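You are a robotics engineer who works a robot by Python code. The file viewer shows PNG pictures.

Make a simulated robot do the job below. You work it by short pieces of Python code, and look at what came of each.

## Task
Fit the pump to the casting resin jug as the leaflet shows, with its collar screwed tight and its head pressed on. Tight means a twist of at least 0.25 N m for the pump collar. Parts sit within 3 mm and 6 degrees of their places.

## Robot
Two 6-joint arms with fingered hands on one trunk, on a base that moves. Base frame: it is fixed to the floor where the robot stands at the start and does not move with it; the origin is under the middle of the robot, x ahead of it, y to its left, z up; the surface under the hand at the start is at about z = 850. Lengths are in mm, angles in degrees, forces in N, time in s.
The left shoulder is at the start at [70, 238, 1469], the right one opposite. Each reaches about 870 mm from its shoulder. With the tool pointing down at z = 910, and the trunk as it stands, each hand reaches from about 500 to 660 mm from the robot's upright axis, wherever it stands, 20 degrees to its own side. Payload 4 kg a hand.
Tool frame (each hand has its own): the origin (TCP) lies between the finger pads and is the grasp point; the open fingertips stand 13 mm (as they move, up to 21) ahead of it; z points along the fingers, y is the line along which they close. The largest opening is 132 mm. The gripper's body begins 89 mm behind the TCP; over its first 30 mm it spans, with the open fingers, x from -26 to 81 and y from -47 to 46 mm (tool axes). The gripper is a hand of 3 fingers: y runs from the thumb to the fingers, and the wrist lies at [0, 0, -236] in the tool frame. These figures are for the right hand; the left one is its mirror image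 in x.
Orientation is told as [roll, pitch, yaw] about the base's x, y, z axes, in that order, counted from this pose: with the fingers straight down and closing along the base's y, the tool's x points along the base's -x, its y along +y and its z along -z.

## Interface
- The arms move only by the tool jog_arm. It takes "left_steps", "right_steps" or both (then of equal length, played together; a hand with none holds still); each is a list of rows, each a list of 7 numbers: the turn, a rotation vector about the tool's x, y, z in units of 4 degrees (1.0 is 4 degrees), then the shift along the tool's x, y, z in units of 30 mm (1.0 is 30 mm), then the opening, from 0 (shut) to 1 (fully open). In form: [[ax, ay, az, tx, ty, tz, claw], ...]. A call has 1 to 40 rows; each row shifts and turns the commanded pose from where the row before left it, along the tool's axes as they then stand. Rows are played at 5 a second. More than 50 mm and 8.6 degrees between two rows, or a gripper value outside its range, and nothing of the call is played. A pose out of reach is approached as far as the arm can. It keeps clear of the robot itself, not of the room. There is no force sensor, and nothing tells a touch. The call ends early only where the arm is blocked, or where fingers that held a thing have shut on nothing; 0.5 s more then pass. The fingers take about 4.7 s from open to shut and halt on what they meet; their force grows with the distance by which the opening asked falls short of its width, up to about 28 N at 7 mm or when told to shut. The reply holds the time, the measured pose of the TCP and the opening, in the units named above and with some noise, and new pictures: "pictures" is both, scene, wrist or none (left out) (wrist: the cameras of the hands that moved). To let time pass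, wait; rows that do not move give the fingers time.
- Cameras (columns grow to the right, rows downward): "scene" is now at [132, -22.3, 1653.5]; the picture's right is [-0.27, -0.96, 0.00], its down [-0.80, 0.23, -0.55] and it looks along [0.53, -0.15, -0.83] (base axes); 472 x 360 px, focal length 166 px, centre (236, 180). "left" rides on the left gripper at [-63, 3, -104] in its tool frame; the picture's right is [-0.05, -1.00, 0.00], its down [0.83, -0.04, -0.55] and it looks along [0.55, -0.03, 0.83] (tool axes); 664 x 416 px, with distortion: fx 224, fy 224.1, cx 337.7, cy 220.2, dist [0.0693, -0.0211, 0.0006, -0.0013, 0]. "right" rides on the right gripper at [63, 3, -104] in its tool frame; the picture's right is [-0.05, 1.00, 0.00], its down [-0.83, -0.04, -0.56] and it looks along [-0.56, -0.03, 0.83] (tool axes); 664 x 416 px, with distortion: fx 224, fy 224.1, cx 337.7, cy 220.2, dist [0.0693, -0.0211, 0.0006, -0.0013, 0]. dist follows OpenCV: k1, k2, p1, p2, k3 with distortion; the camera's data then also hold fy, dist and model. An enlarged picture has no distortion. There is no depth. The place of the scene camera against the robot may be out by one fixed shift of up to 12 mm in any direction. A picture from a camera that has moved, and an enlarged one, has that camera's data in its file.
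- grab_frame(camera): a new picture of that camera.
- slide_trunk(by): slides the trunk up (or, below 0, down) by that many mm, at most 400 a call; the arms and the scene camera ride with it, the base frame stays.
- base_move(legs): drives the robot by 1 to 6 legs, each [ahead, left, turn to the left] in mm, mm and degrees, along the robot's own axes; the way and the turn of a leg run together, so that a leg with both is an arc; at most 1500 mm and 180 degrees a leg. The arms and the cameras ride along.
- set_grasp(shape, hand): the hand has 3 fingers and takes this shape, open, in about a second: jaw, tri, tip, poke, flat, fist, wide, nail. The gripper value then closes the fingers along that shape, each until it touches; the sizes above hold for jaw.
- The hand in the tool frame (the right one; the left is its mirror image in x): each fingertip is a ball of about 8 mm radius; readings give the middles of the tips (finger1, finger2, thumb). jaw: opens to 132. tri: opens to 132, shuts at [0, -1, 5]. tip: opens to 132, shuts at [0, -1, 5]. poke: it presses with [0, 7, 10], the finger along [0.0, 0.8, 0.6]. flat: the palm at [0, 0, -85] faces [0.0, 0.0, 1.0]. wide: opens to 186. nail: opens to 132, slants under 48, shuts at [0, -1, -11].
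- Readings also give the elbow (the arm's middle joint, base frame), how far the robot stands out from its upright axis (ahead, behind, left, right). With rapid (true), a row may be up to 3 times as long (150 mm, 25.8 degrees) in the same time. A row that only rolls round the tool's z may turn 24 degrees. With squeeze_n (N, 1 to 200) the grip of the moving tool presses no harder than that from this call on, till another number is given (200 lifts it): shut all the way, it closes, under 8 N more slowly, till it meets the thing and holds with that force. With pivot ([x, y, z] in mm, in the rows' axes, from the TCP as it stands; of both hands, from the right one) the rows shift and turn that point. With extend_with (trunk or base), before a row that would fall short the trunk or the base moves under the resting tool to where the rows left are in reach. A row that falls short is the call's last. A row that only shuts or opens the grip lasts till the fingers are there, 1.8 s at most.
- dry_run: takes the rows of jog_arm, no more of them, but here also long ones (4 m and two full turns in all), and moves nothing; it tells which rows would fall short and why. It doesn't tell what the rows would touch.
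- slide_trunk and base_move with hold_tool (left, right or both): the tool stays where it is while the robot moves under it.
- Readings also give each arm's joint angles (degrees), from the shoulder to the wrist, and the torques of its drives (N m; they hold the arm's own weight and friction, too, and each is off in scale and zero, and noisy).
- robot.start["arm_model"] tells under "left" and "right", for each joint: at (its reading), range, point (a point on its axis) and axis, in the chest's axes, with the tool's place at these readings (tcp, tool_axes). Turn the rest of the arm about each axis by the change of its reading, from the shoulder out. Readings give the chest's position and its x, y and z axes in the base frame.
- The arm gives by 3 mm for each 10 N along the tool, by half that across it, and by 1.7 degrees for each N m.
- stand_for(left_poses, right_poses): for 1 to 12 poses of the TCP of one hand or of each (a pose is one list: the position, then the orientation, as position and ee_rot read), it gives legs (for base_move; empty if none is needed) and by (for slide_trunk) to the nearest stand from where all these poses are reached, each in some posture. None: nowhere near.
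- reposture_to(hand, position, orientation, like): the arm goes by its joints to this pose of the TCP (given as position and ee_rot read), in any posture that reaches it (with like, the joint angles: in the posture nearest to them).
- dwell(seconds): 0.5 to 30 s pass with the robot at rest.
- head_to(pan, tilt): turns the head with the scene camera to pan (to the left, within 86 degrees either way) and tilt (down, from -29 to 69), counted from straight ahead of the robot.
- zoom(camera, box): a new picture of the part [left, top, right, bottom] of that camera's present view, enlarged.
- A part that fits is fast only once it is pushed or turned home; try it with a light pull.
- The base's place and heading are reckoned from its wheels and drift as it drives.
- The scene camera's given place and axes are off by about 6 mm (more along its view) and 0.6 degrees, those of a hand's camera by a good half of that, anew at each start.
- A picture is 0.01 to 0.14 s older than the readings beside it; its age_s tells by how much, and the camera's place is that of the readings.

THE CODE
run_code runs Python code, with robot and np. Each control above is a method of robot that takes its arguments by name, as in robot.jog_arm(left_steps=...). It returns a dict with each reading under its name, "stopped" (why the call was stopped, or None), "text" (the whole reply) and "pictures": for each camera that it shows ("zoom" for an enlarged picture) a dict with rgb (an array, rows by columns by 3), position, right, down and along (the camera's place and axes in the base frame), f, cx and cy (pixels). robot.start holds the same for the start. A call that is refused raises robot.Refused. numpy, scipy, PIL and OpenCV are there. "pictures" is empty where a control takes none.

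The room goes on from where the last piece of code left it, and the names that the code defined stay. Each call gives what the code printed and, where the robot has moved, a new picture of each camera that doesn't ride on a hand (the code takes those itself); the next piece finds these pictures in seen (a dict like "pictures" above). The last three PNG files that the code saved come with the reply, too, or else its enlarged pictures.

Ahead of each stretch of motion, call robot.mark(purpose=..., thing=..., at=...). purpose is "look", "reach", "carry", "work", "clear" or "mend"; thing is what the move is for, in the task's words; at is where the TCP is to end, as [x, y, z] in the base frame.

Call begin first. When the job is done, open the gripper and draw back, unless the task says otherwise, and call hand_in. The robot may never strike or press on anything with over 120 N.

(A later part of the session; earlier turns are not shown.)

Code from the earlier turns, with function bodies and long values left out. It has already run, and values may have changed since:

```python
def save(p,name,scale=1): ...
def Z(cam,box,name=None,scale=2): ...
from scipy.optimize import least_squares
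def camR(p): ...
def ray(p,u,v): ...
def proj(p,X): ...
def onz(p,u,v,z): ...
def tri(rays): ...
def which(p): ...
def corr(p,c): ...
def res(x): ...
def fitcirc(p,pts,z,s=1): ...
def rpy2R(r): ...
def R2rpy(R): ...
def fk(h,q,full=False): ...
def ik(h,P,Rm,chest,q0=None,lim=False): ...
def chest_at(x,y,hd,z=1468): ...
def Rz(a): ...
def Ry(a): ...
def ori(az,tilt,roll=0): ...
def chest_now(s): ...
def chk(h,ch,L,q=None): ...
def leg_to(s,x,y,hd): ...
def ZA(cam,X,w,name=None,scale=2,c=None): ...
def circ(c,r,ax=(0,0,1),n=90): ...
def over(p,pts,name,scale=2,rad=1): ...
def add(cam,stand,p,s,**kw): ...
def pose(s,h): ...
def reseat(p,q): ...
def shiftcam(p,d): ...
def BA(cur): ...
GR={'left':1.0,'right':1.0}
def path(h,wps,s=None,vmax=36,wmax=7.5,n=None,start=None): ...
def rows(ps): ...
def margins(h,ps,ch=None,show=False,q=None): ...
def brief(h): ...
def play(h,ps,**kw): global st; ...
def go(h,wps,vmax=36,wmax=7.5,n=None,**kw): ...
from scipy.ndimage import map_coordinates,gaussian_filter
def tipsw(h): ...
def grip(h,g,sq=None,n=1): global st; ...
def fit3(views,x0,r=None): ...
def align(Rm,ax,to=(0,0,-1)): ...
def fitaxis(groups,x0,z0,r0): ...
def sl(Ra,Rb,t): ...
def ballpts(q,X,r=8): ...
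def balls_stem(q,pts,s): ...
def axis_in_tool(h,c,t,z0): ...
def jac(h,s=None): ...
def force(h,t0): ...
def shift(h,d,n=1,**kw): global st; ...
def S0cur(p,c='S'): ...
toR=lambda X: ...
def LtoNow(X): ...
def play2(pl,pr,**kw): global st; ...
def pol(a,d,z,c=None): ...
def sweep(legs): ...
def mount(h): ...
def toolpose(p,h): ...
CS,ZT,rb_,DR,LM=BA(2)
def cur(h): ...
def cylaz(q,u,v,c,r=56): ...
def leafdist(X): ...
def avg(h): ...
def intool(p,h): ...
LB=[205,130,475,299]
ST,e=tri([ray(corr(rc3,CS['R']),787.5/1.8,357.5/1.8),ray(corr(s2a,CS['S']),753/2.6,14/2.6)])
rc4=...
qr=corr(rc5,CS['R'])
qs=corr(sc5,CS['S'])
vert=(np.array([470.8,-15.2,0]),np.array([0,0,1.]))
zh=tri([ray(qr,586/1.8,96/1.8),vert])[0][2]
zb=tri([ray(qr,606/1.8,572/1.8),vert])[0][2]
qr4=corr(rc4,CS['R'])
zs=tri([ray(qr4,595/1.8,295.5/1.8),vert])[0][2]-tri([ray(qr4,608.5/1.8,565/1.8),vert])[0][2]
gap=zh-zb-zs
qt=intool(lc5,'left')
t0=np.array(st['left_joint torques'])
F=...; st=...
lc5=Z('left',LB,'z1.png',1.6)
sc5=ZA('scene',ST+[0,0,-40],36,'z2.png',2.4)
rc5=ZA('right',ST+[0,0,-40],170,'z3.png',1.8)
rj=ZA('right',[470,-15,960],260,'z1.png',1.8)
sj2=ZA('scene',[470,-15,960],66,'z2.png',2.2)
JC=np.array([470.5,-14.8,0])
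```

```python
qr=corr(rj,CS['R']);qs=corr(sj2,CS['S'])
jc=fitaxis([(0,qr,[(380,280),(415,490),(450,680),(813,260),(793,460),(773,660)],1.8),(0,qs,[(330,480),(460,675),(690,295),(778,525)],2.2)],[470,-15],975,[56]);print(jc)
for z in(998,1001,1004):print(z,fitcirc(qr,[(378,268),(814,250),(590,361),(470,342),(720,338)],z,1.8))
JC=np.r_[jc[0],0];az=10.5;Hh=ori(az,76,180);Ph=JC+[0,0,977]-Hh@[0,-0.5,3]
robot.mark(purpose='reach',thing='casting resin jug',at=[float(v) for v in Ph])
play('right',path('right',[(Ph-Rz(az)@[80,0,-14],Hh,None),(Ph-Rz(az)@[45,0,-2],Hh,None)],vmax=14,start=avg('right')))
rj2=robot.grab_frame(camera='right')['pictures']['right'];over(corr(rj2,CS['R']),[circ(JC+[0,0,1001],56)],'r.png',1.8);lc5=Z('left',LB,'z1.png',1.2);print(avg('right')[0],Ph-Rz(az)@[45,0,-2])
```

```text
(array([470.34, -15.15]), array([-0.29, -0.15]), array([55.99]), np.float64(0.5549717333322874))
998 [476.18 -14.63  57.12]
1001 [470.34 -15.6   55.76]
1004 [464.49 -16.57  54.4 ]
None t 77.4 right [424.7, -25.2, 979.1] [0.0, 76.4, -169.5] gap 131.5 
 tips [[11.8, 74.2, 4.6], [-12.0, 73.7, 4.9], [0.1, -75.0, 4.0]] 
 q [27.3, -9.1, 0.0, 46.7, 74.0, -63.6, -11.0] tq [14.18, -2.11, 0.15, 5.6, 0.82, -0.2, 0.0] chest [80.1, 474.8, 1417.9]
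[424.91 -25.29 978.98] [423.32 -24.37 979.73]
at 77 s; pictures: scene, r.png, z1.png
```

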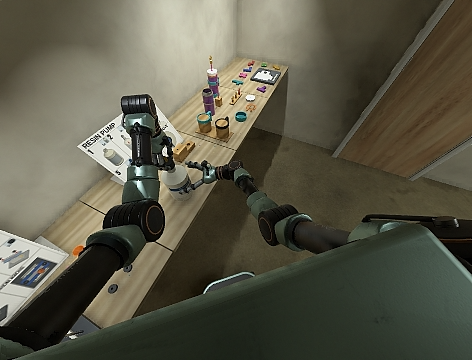

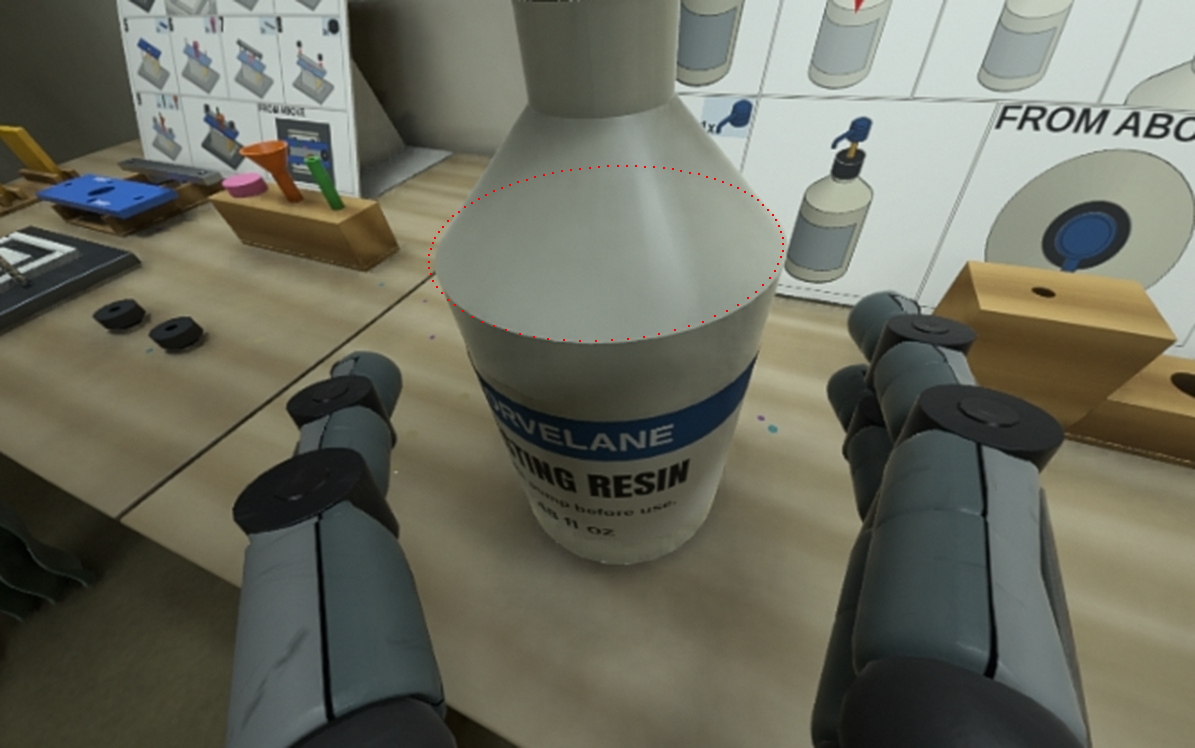

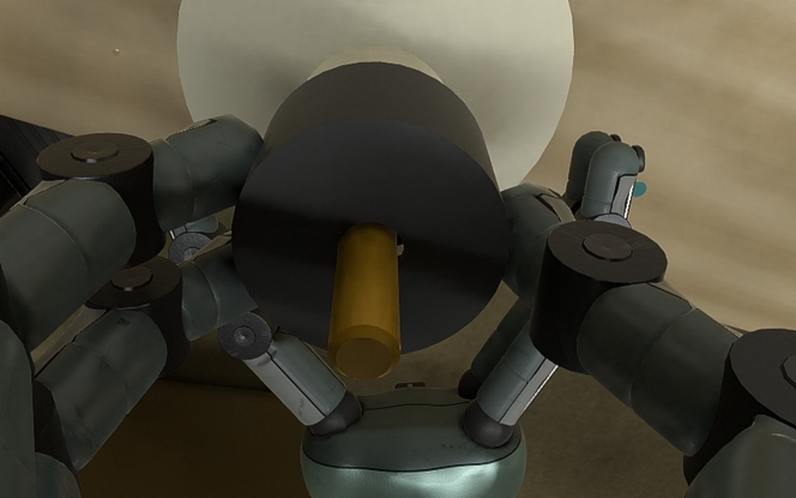

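```python
pr=path('right',[(Ph+Hh@[0,0.5,0],Hh,None)],vmax=10,start=avg('right'))
dr=robot.dry_run(right_steps=rows(pr))['text'];print(dr)
if dr.startswith('every'):
    play('right',pr)
    rj2=robot.grab_frame(camera='right')['pictures']['right'];over(corr(rj2,CS['R']),[circ(JC+[0,0,1001],56)],'r.png',1.8)
    lj2=robot.grab_frame(camera='left')['pictures']['left'];save(lj2,'l.png',1.8);sj2=ZA('scene',[440,-15,1020],70,'z2.png',2.2);print(avg('right')[0],Ph)
```

```text
every row is in reach
right fingertips at the last pose, as now bent (base frame): [[488.0, -87.0, 988.0], [482.0, -88.0, 965.0], [457.0, 59.0, 977.0]]
None t 79.0 right [469.1, -15.4, 976.4] [-0.2, 76.0, -169.6] gap 131.5 
 tips [[11.8, 74.2, 4.6], [-12.0, 73.7, 4.9], [0.1, -75.0, 4.0]] 
 q [33.9, -12.6, 0.0, 34.7, 74.5, -58.6, -15.8] tq [15.55, -3.97, 0.32, 5.24, 0.67, -0.24, 0.02] chest [80.3, 474.8, 1417.9]
[468.7  -15.65 976.41] [467.57 -16.17 977.73]
at 79 s; pictures: scene, r.png, l.png, z2.png
```

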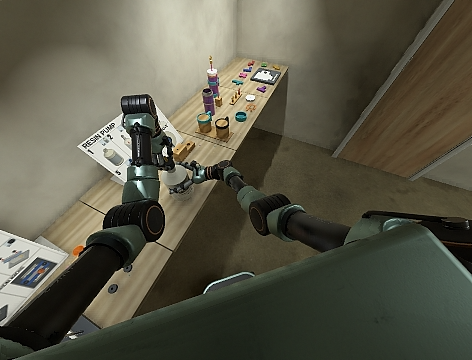

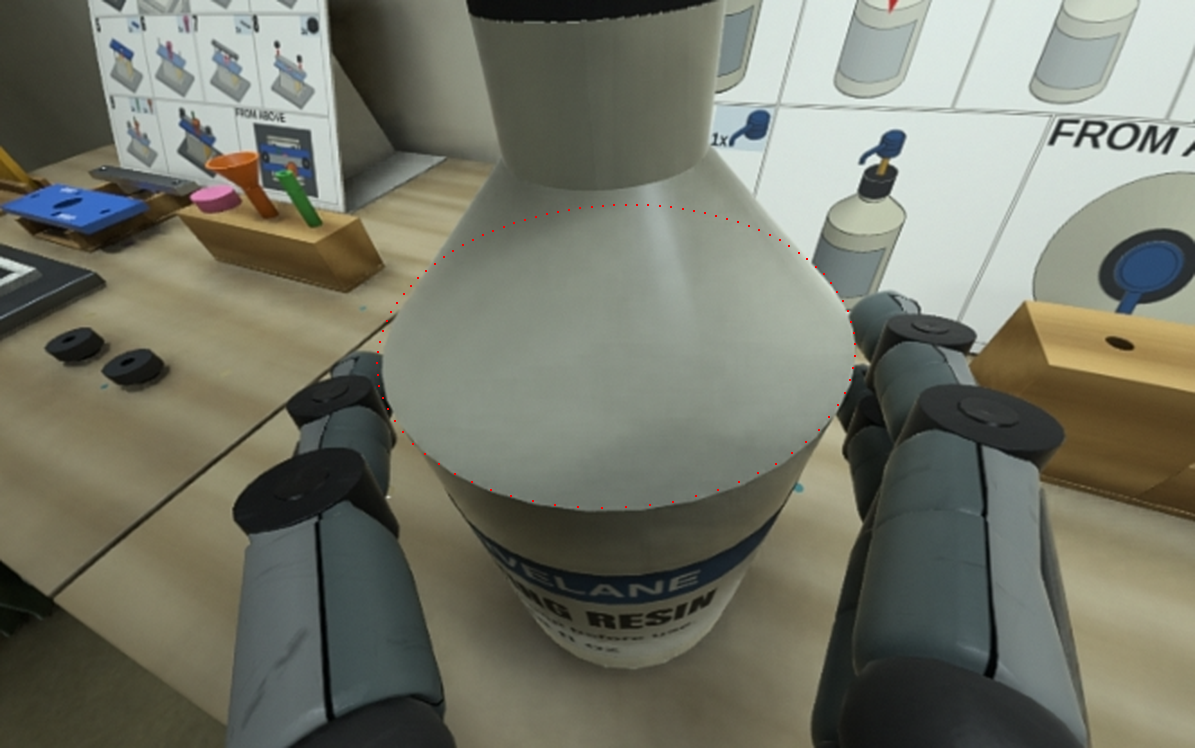

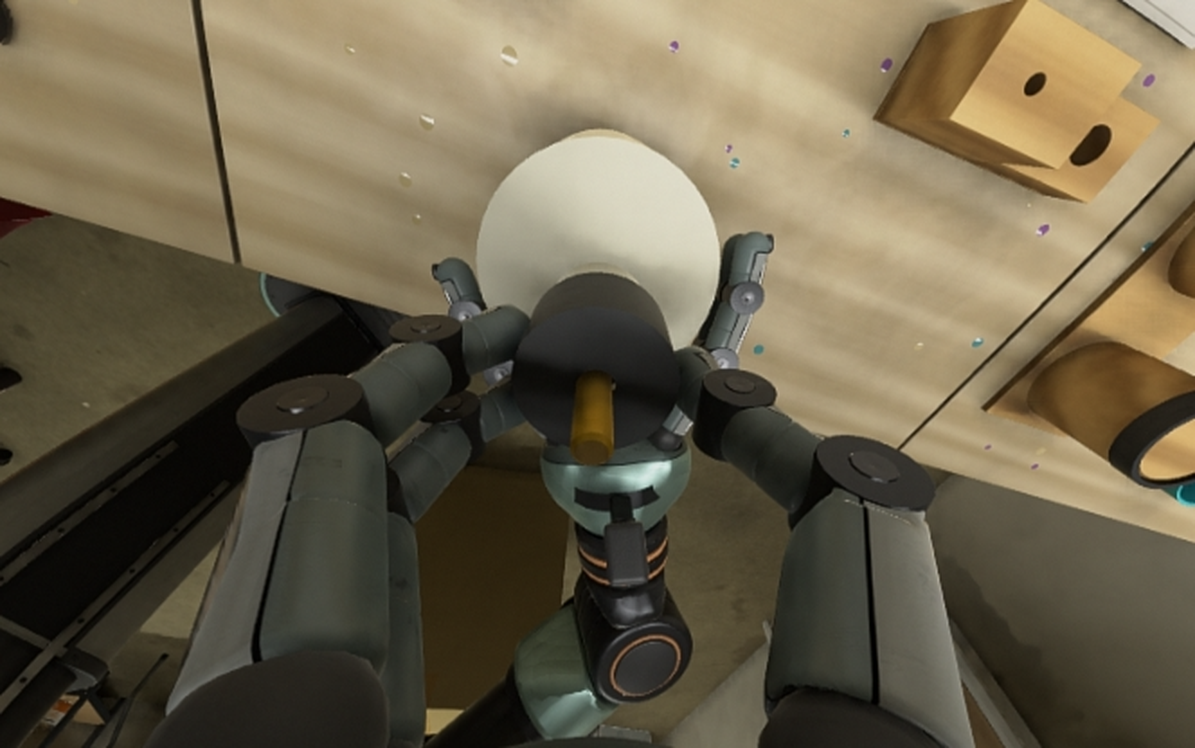

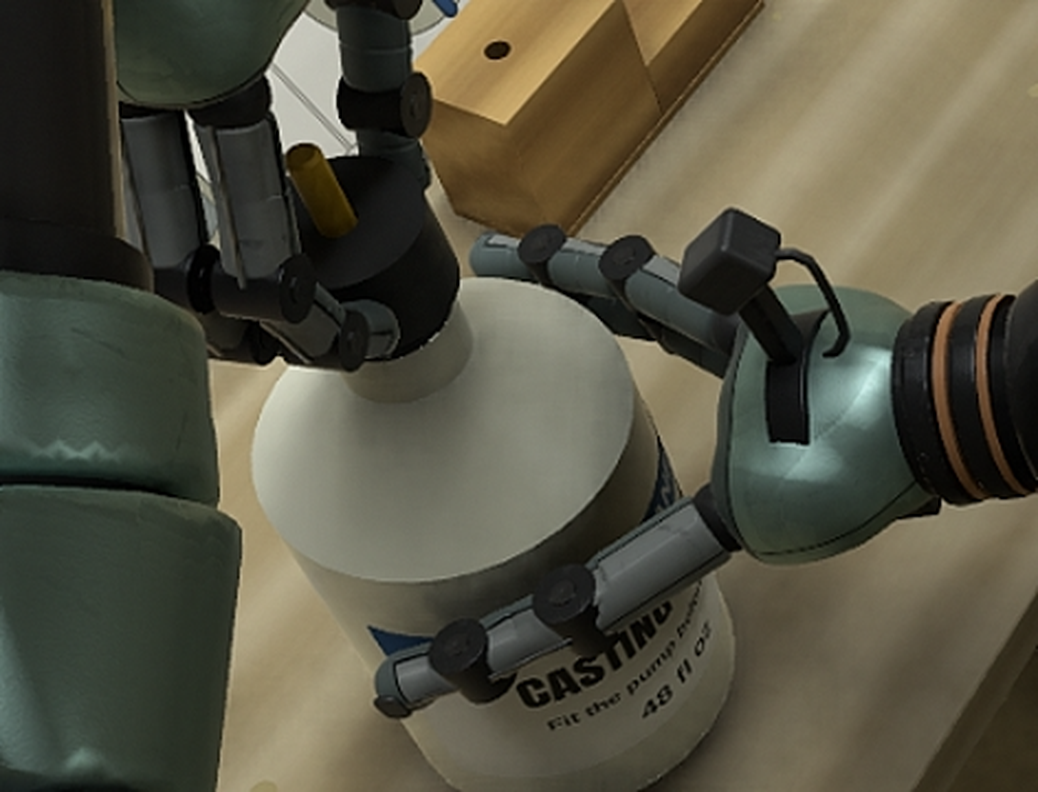

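```python
tr0=np.array(st['right_joint torques']);tl0=np.array(st['left_joint torques'])
grip('right',98,20);print(force('right',tr0),force('left',tl0));brief('left')
lc5=Z('left',LB,'z1.png',1.6);rj2=robot.grab_frame(camera='right')['pictures']['right'];over(corr(rj2,CS['R']),[circ(JC+[0,0,1001],56)],'r.png',1.8);sj3=ZA('scene',[440,-15,1020],70,'z2.png',2.2)
```

```text
None t 80.3 right [466.7, -15.8, 977.4] [0.0, 75.8, -169.6] gap 107.9 
 tips [[11.5, 59.4, 6.1], [-12.2, 60.3, 6.1], [-0.4, -61.9, 4.9]] 
 q [33.9, -12.6, 0.0, 34.7, 74.4, -58.7, -15.7] tq [14.2, -4.79, 0.19, 4.6, 0.62, -0.46, 0.03] chest [80.2, 474.5, 1417.9]
[-0.92 -1.37  0.66] [-0.15 -0.42 -1.5 ]
None t 80.3 left [469.0, -16.1, 1085.0] [-0.3, -0.1, 3.1] gap 38.3 
 tips [[-12.2, 28.0, 5.3], [11.9, 27.0, 5.4], [0.1, -27.4, 3.9]] 
 q [47.1, -15.1, 0.0, 65.1, -11.0, -112.3, 161.8] tq [16.32, -2.71, -3.15, 6.16, 0.12, -0.02, 0.09] chest [80.2, 474.5, 1417.9]
at 80 s; pictures: scene, z1.png, r.png, z2.png
```

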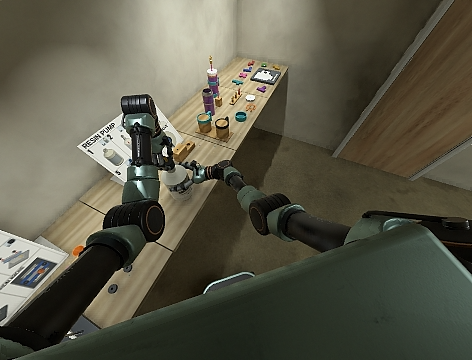

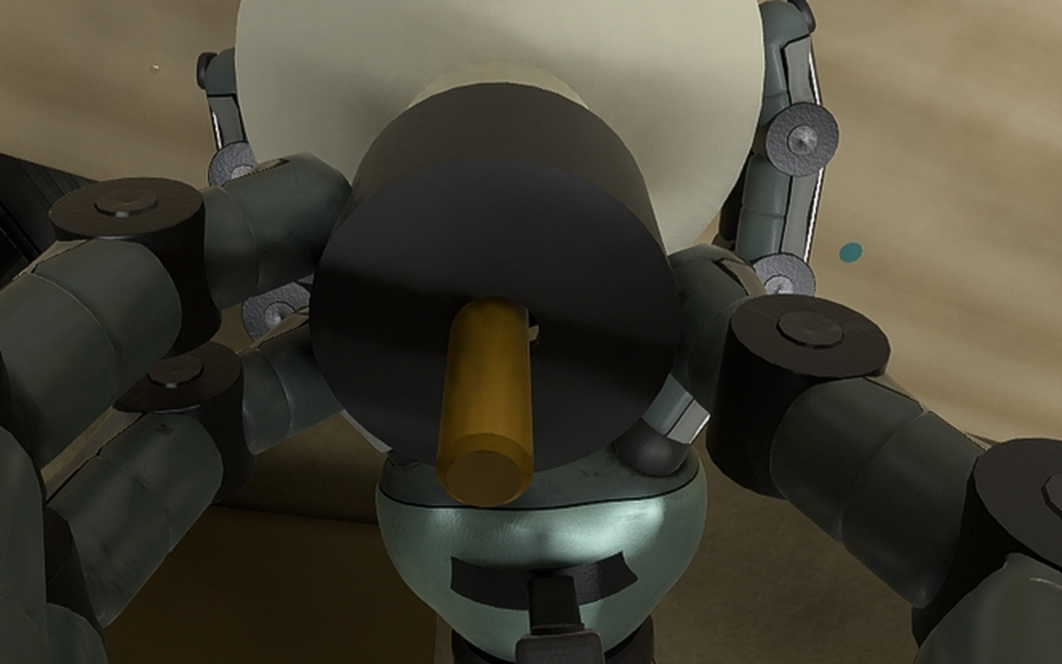

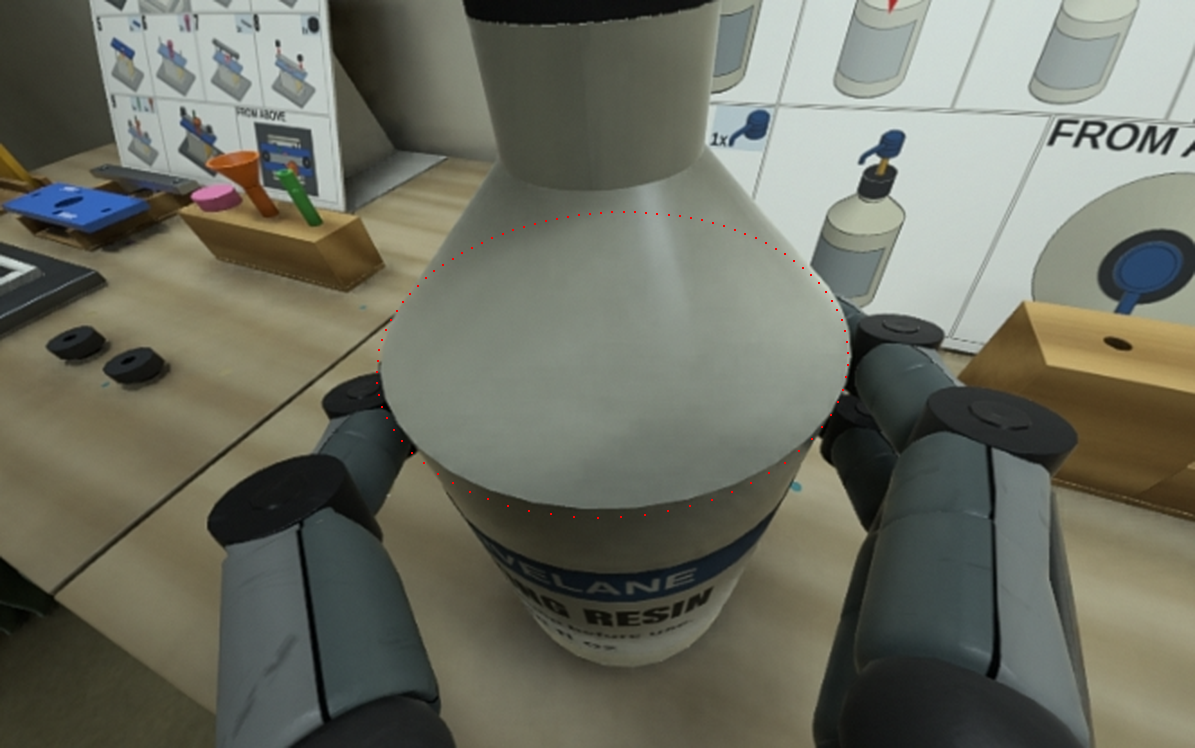

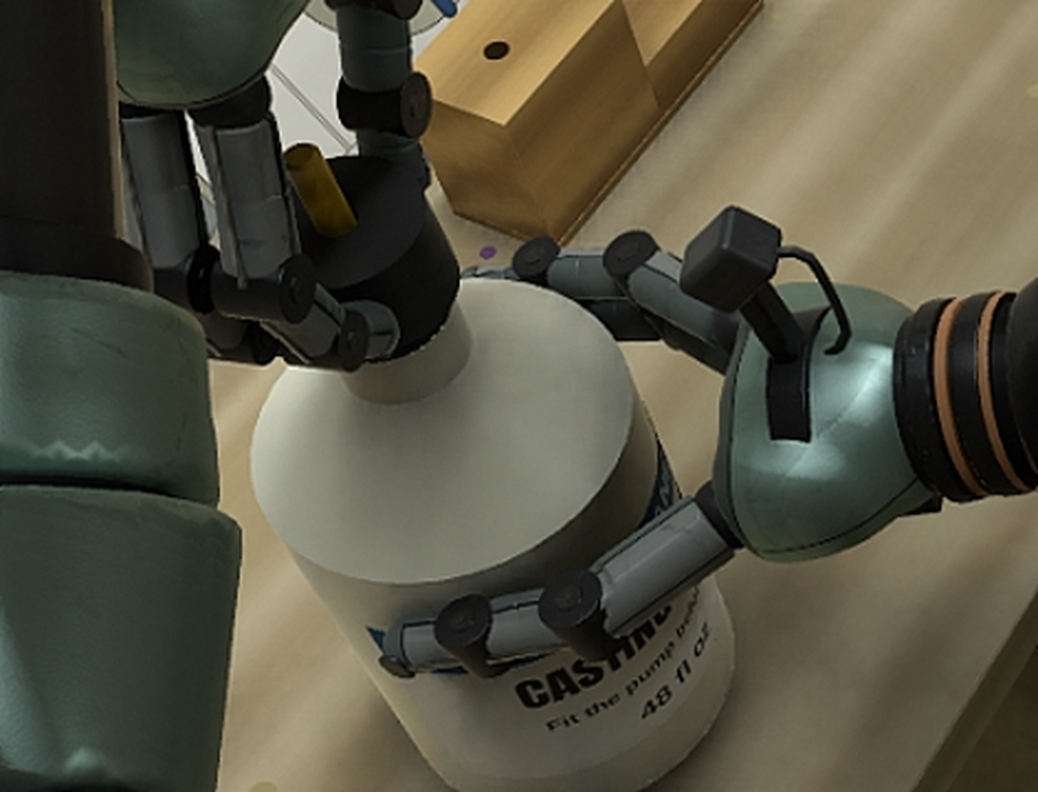

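```python
robot.mark(purpose='carry',thing='pump collar',at=[469.5,-15.5,1070])
tl0=np.array([16.3,-2.8,-3.3,5.45,0.15,0.07,0.10])
for d,n in (([0,1.1,-9],3),([0,0,-3],1),([0,0,-3],1),([0,0,-3],1),([0,0,-3],1)):
    shift('left',d,n);F=force('left',tl0);print(st['left_position'],F,st['left_joint torques'],st['stopped'])
    if F[2]>2.5 or st['stopped']:break
lc6=Z('left',[205,130,475,330],'z1.png',1.6);rn=Z('right',[240,0,420,112],'z3.png',1.5);sj3=ZA('scene',[470,-15,1070],36,'z2.png',2.2)
```

```text
[468.8, -15.6, 1076.4] [-0.7  -1.86 -0.18] [15.98, -1.96, -3.28, 5.34, -0.14, -0.28, 0.09] None
[468.7, -15.6, 1076.1] [0.25 1.37 3.98] [14.85, -3.23, -3.3, 4.27, 0.29, 0.34, 0.14] None
at 82 s; pictures: scene, z1.png, z3.png, z2.png
```

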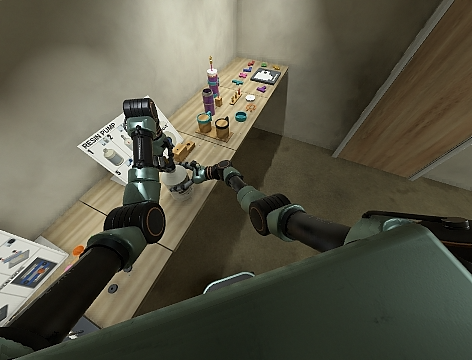

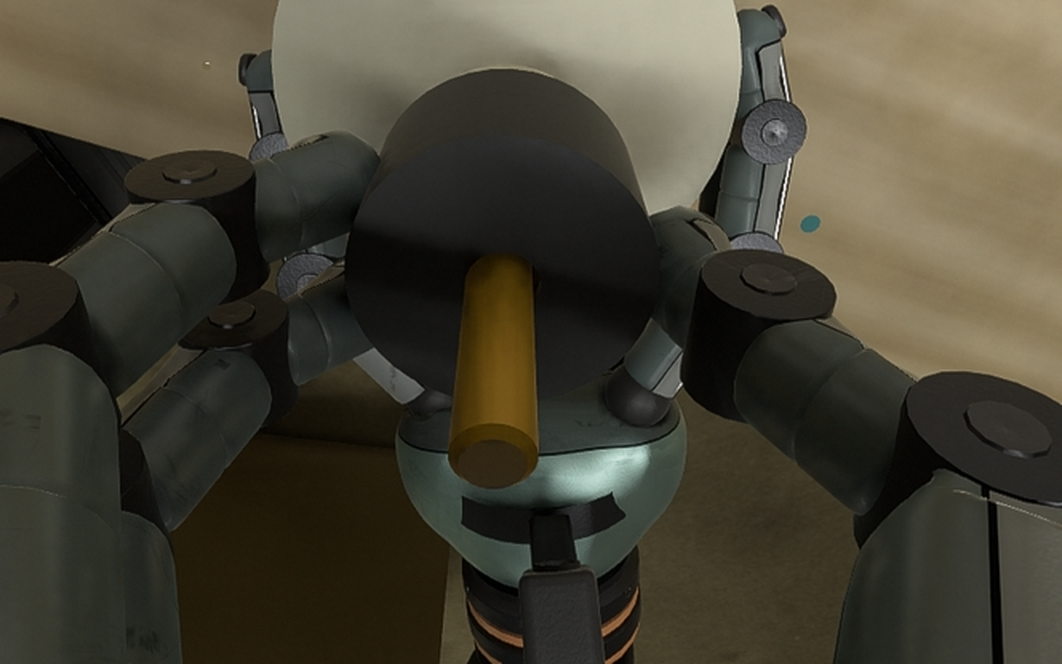

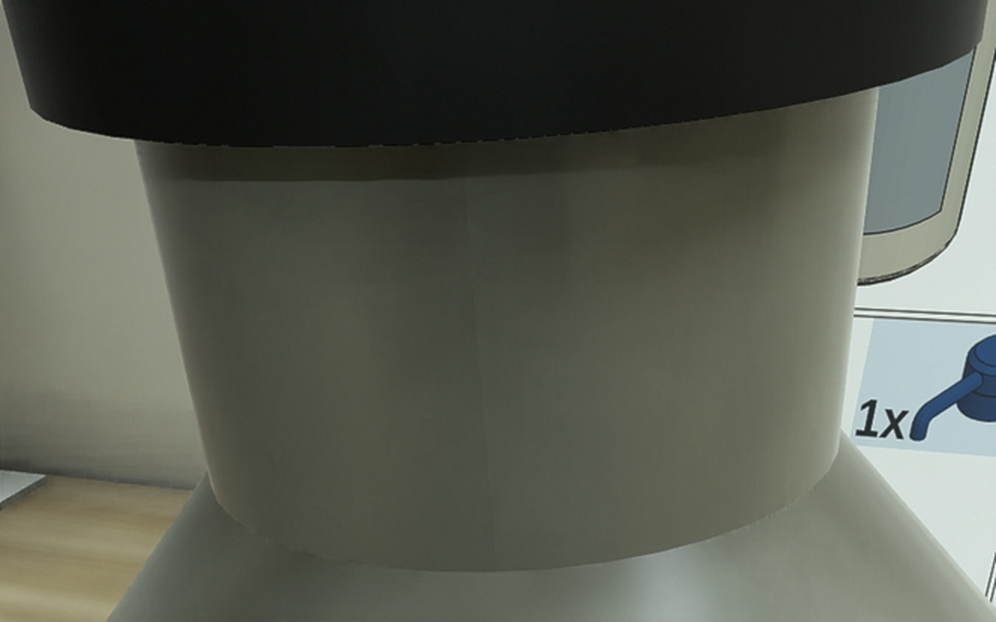

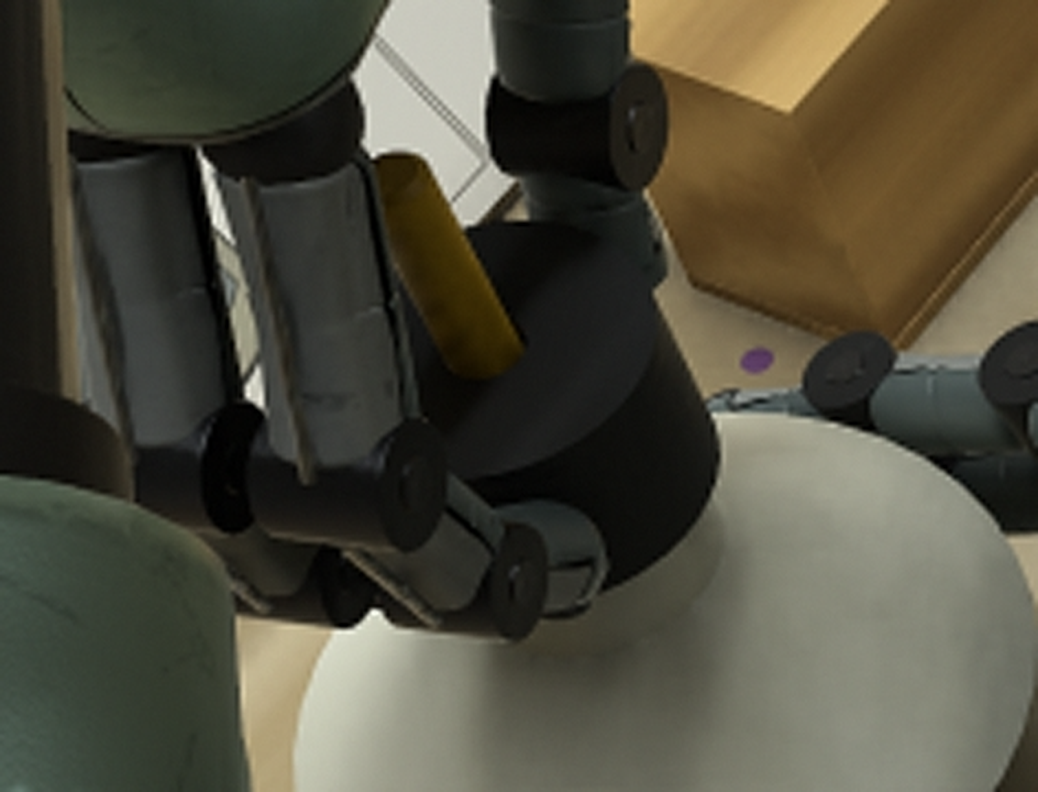

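```python
def gam(p,name,s=2,g=.55):
    q=dict(p);q['rgb']=(255*(p['rgb']/255.)**g).astype('uint8');save(q,name,s)
sj4=ZA('scene',[470,-15,1062],28);gam(sj4,'z2.png',2.6)
lh=Z('left',[275,125,400,240]);gam(lh,'z1.png',1.9,.5)
qr=corr(rn,CS['R'])
print('collar',fitaxis([(0,qr,[(3,5),(29,100),(984,5),(977,42)],1.5)],[470,-15],1055,[23.8]))
def vcyl(q,pts,s,r):
    def f(x):
        out=[]
        for u,v in pts:
            o,d=ray(q,u/s,v/s);n=np.cross([0,0,1],d);out.append(abs(n[:2]@(o[:2]-x))/np.linalg.norm(n)-r)
        return out
    return least_squares(f,[470,-15]).x
for rc_,rn_ in((24,19),(23.6,18.8),(23.8,18.8)):print(vcyl(qr,[(29,100),(977,42)],1.5,rc_),vcyl(qr,[(135,145),(878,95)],1.5,rn_))
```

```text
collar (array([470.06, -14.41]), array([-5.48, -2.3 ]), array([23.13]), np.float64(2.848446420955497e-07))
[473.19 -13.79] [471.02 -14.29]
[471.74 -14.08] [470.13 -14.47]
[472.47 -13.93] [470.13 -14.47]
at 82 s; pictures: z2.png, z1.png
```

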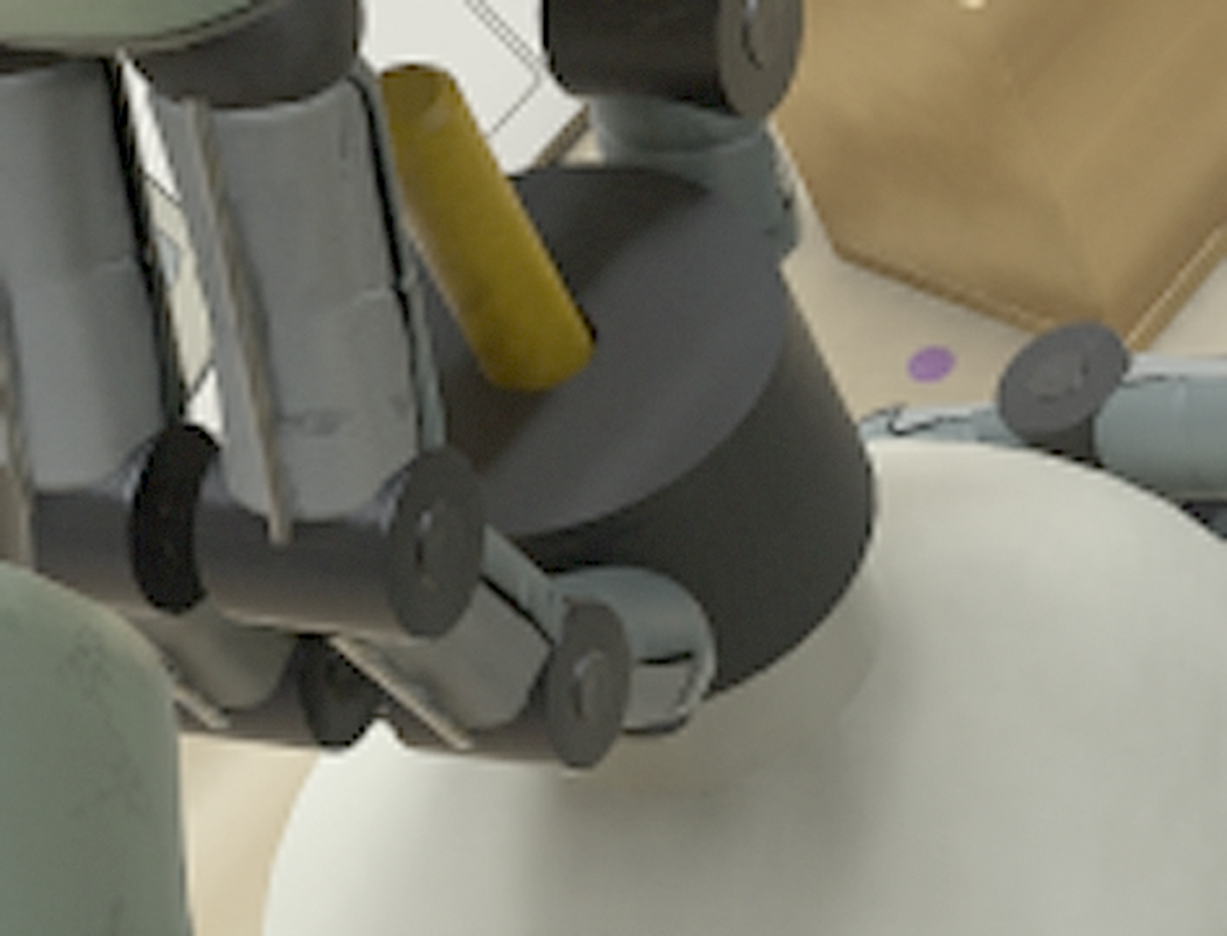

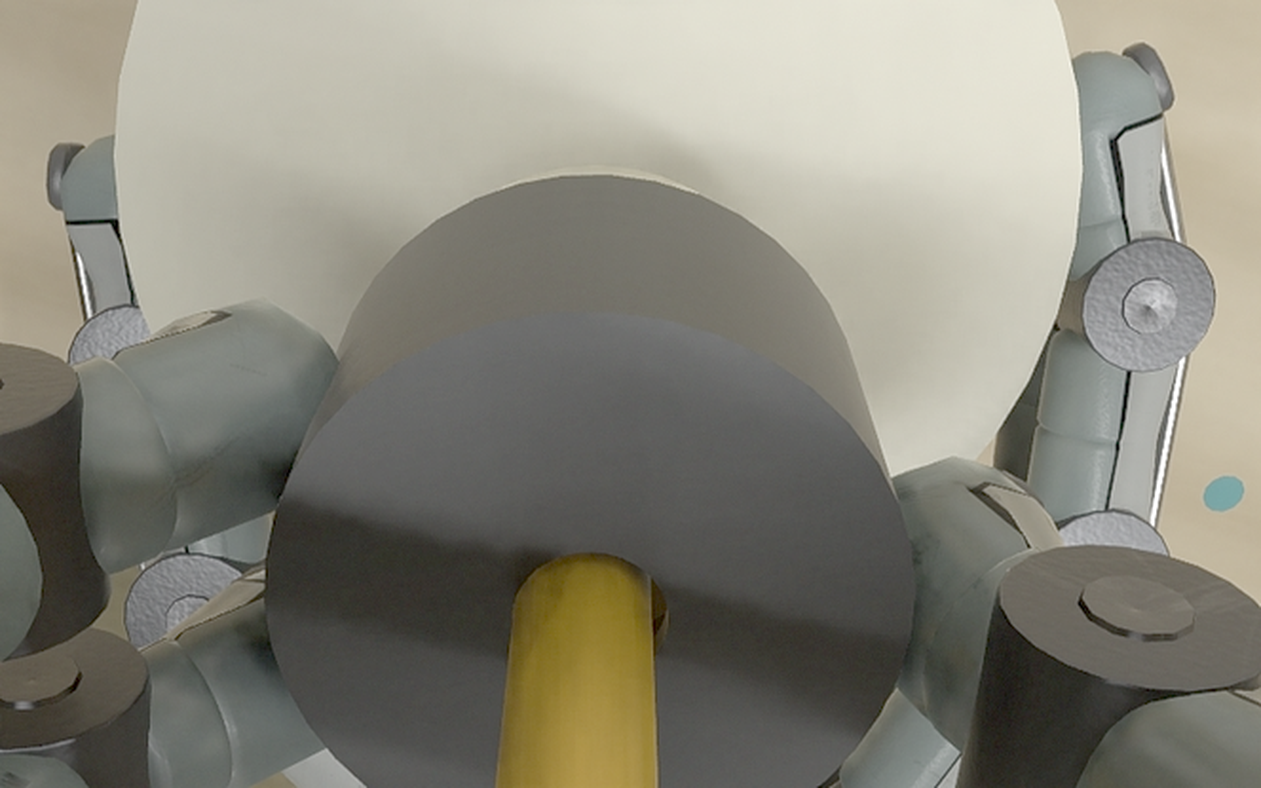

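```python
def oncyl(q,u,v,c,r):
    o,d=ray(q,u,v);a=d[:2]@d[:2];w=o[:2]-c[:2];b=2*d[:2]@w;t=(-b-np.sqrt(b*b-4*a*(w@w-r*r)))/2/a;return o+t*d
cn=vcyl(qr,[(135,145),(878,95)],1.5,19)
znb=oncyl(qr,527/1.5,570/1.5,cn,19)[2];zcb=oncyl(qr,505/1.5,140/1.5,cn,23.6)[2];print(cn,znb,zcb,[oncyl(qr,u/1.5,v/1.5,cn,23.6)[2].round(2) for u,v in((75,129),(250,147),(750,116),(930,73))])
print('neck top',oncyl(corr(rj2,CS['R']),590/1.8,22/1.8,vcyl(corr(rj2,CS['R']),[(467,25),(719,10)],1.8,19),19)[2]-oncyl(corr(rj2,CS['R']),600/1.8,190/1.8,vcyl(corr(rj2,CS['R']),[(467,25),(719,10)],1.8,19),19)[2])
qt=intool(lh,'left')
for zt_ in(-6.8,-8.5):
    top=fitcirc(qt,[(265,585),(916,585),(590,310),(400,365),(790,370)],zt_,1.9);bot=fitcirc(qt,[(600,175),(470,201),(385,264),(740,212),(820,288)],zt_+29.5,1.9)
    nb=onz(qt,603/1.9,165/1.9,zt_+29.5+zcb-znb);cb=onz(qt,603/1.9,175/1.9,zt_+29.5);print(top,bot,nb,cb,'radial step',nb[0]-cb[0])
qt=intool(robot.grab_frame(camera='left')['pictures']['left'],'left')
lj=Z('left',[240,60,430,200],'z1.png',1.8)
```

```text
[471.02 -14.29] 1036.9290365123377 1054.646294561731 [np.float64(1054.74), np.float64(1054.67), np.float64(1054.54), np.float64(1054.6)]
neck top 19.03597637923599
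[-0.43  0.63 23.92] [-0.46  0.78 23.97] [-19.9    1.11  40.42] [-24.34   1.1   22.7 ] radial step 4.444806377294171
[-1.52  0.64 23.5 ] [-1.29  0.79 23.64] [-20.4    1.11  38.72] [-24.86   1.1   21.  ] radial step 4.455689307844651
at 82 s; pictures: z1.png
```

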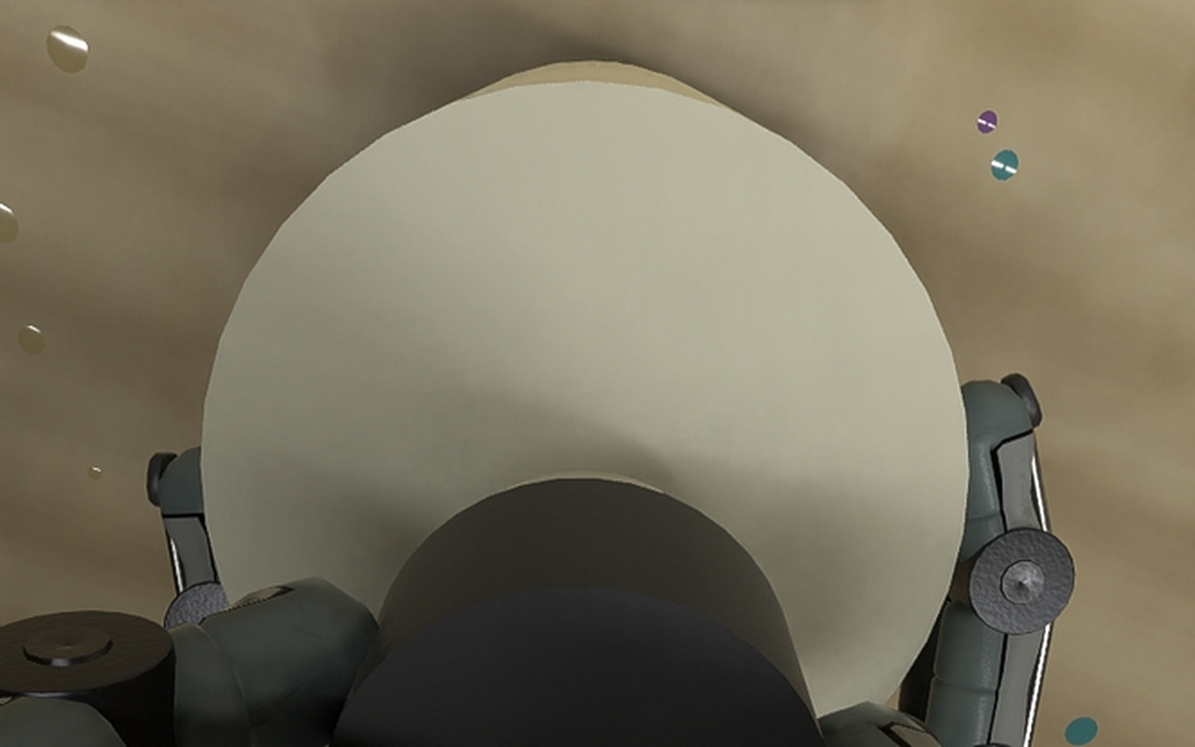

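```python
robot.mark(purpose='work',thing='pump collar',at=[469,-15.5,1066])
def neckgap(name=None):
    p=Z('right',[240,0,420,112],name,1.5);g=gaussian_filter(p['rgb'].astype(float).mean(2),1)
    col=g[:,326:346].mean(1);dark=col[5:30].mean();i=np.argmax(col>dark+12);v=i-1+(dark+12-col[i-1])/(col[i]-col[i-1])+.5
    col2=g[340:410,420:440].mean(1);vb=340+np.argmax(np.diff(col2))+1
    return round(oncyl(qr,336,v,cn,23.5)[2]-oncyl(qr,430,vb,cn,19)[2],2)
PIV=[-0.8,0.7,0];TURN=0
def twist(deg,feed,step=8.4,**kw):
    global st,TURN
    n=int(np.ceil(abs(deg)/step))
    st=robot.jog_arm(left_steps=[[0,0,deg/n/4,0,0,feed/n/30,GR['left']]]*n,pivot=PIV,**kw);TURN+=deg
    F=force('left',tl0)
    print('turn',TURN,st['stopped'],'J7',st['left_joint angles'][6],'yaw',st['left_ee_rot'],'T7',round(st['left_joint torques'][6]-.10,2),'F',F,'pos',st['left_position'],'gap',neckgap())
    return F
print(neckgap())
F=twist(58,0.6)
neckgap('z3.png');lc6=Z('left',[205,130,475,330],'z1.png',1.4)
```

```text
17.09
turn 58 None J7 103.9 yaw [-0.3, -0.2, -54.7] T7 -0.08 F [-1.35  2.2   6.38] pos [469.6, -14.7, 1074.5] gap 16.84
at 83 s; pictures: scene, z3.png, z1.png
```

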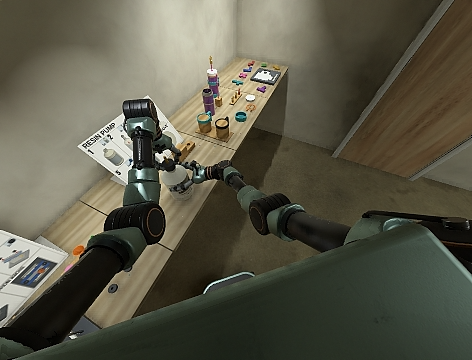

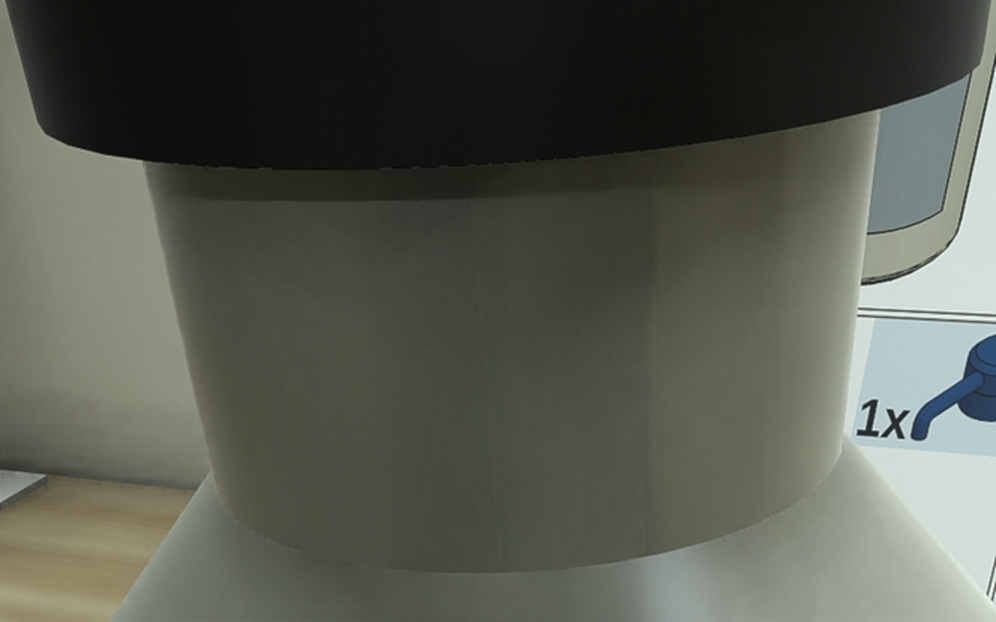

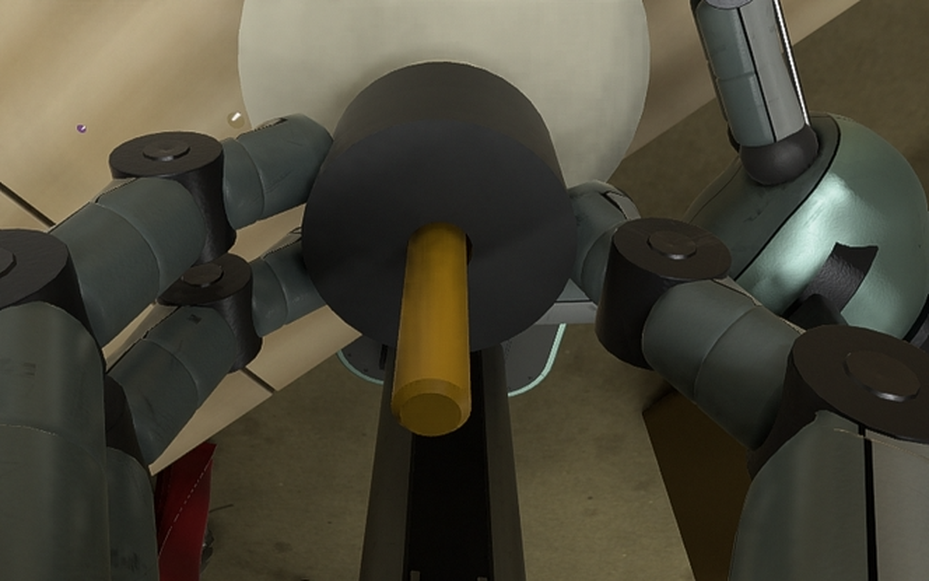

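```python
def neckgap(name=None):
    p=Z('right',[240,0,420,112],name,1.5);g=gaussian_filter(p['rgb'].astype(float).mean(2),1)
    col=g[:,326:346].mean(1);dark=col[5:30].mean();i=np.argmax(col>dark+12);v=i-1+(dark+12-col[i-1])/(col[i]-col[i-1])+.5
    return round(oncyl(qr,336,v,cn,23.5)[2]-znb,2)
print(neckgap())
print(robot.dry_run(left_steps=[[0,0,2.1,0,0,0.004,GR['left']]]*32)['text'])
for k in range(4):
    F=twist(67,0.85)
    if st['stopped'] or abs(st['left_joint torques'][6]-.1)>.22 or np.abs(F).max()>14:break
neckgap('z3.png');lc6=Z('left',[205,130,475,330],'z1.png',1.4);rj3=robot.grab_frame(camera='right')['pictures']['right'];save(rj3,'r.png',1.5)
```

```text
16.73
every row is in reach
left fingertips at the last pose, as now bent (base frame): [[462.0, 15.0, 1064.0], [444.0, 0.0, 1064.0], [485.0, -36.0, 1065.0]]
turn 125 None J7 37.0 yaw [0.1, -0.2, -121.6] T7 -0.06 F [1.01 4.48 5.13] pos [470.4, -11.8, 1074.1] gap 16.04
turn 192 None J7 -30.0 yaw [0.1, 0.4, 171.5] T7 -0.06 F [1.39 1.5  4.51] pos [473.0, -13.4, 1073.0] gap 15.49
turn 259 None J7 -96.9 yaw [-0.2, 0.3, 104.5] T7 -0.07 F [ 1.77 -1.66  3.1 ] pos [472.5, -16.3, 1072.7] gap 14.76
turn 326 None J7 -164.0 yaw [-0.4, 0.5, 37.2] T7 -0.01 F [-1.19 -1.25  2.96] pos [469.8, -16.3, 1071.1] gap 14.05
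at 91 s; pictures: scene, z3.png, z1.png, r.png
```

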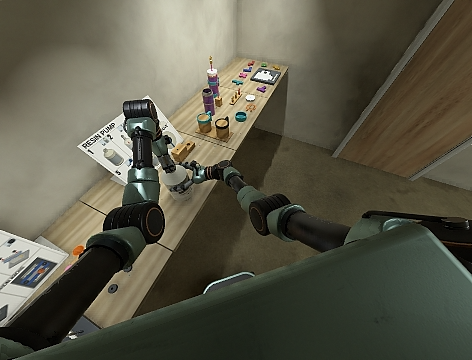

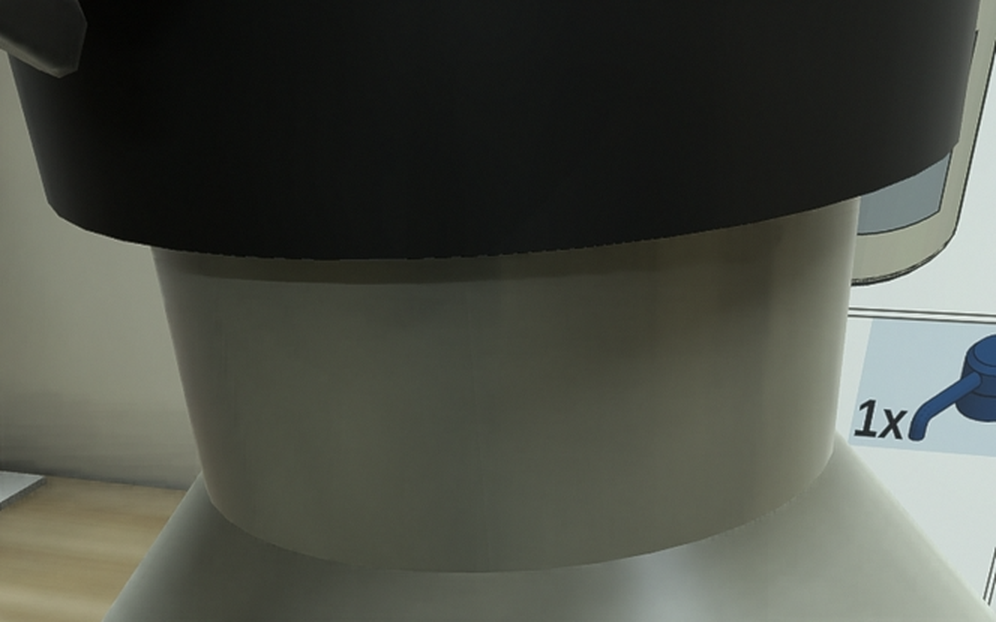

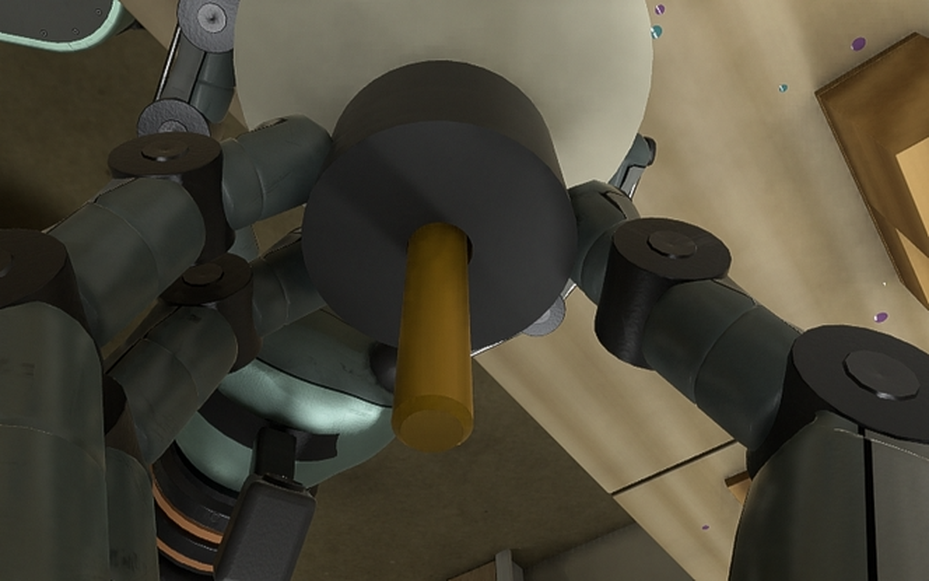

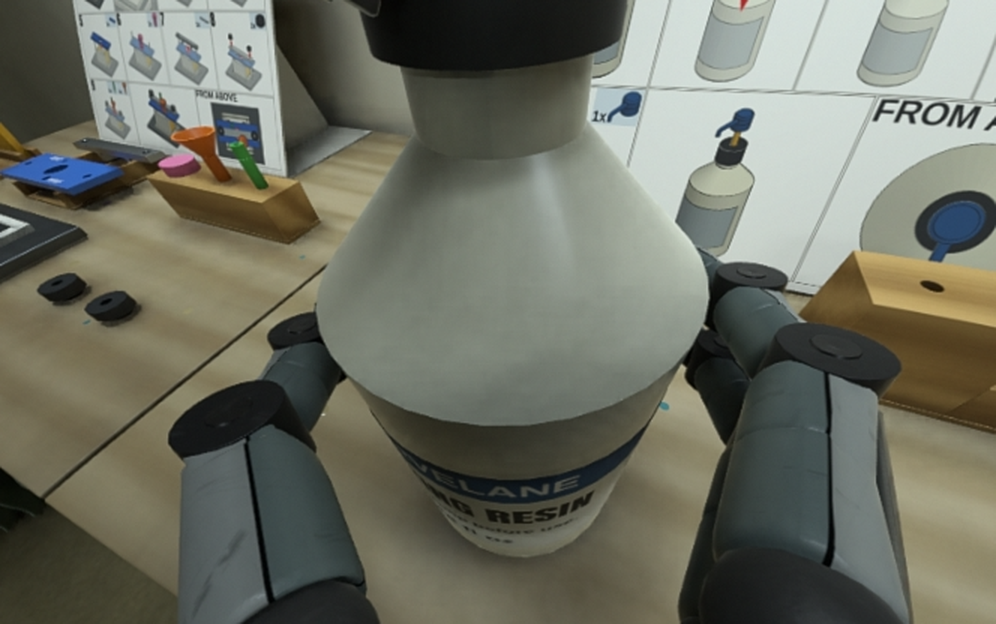

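```python
def regrip(back,sq=22):
    global st
    n=int(np.ceil(back/23.5));g=58/132
    st=robot.jog_arm(left_steps=[[0,0,0,0,0,0,g]]);GR['left']=g;print('open',st['left_position'],st['left_finger_gap'],st['left_joint torques'],neckgap())
    r=[[0,0,-back/n/4,0,0,0,g]]*n
    dr=robot.dry_run(left_steps=r)['text']
    if not dr.startswith('every'): print(dr);return False
    try: st=robot.jog_arm(left_steps=r,pivot=PIV)
    except robot.Refused as e:
        print('refused',e);st=robot.jog_arm(left_steps=r)
    brief('left');return not st['stopped']
ok=regrip(328)
lc7=Z('left',[205,130,475,330],'z1.png',1.4);print(neckgap('z3.png'))
```

```text
open [470.7, -15.7, 1068.2] 57.0 [15.89, -3.23, -3.24, 5.89, 0.17, 0.03, 0.08] 14.1
None t 95.5 left [469.4, -15.8, 1069.4] [-0.2, 0.0, 5.2] gap 57.5 
 tips [[-12.2, 37.0, 5.6], [12.4, 35.7, 4.4], [-0.1, -37.6, 3.3]] 
 q [46.0, -14.9, 0.0, 64.1, -11.0, -110.3, 164.1] tq [16.93, -2.27, -3.36, 5.35, 0.21, 0.08, 0.11] chest [79.4, 476.1, 1417.3]
14.14
at 95 s; pictures: scene, z1.png, z3.png
```

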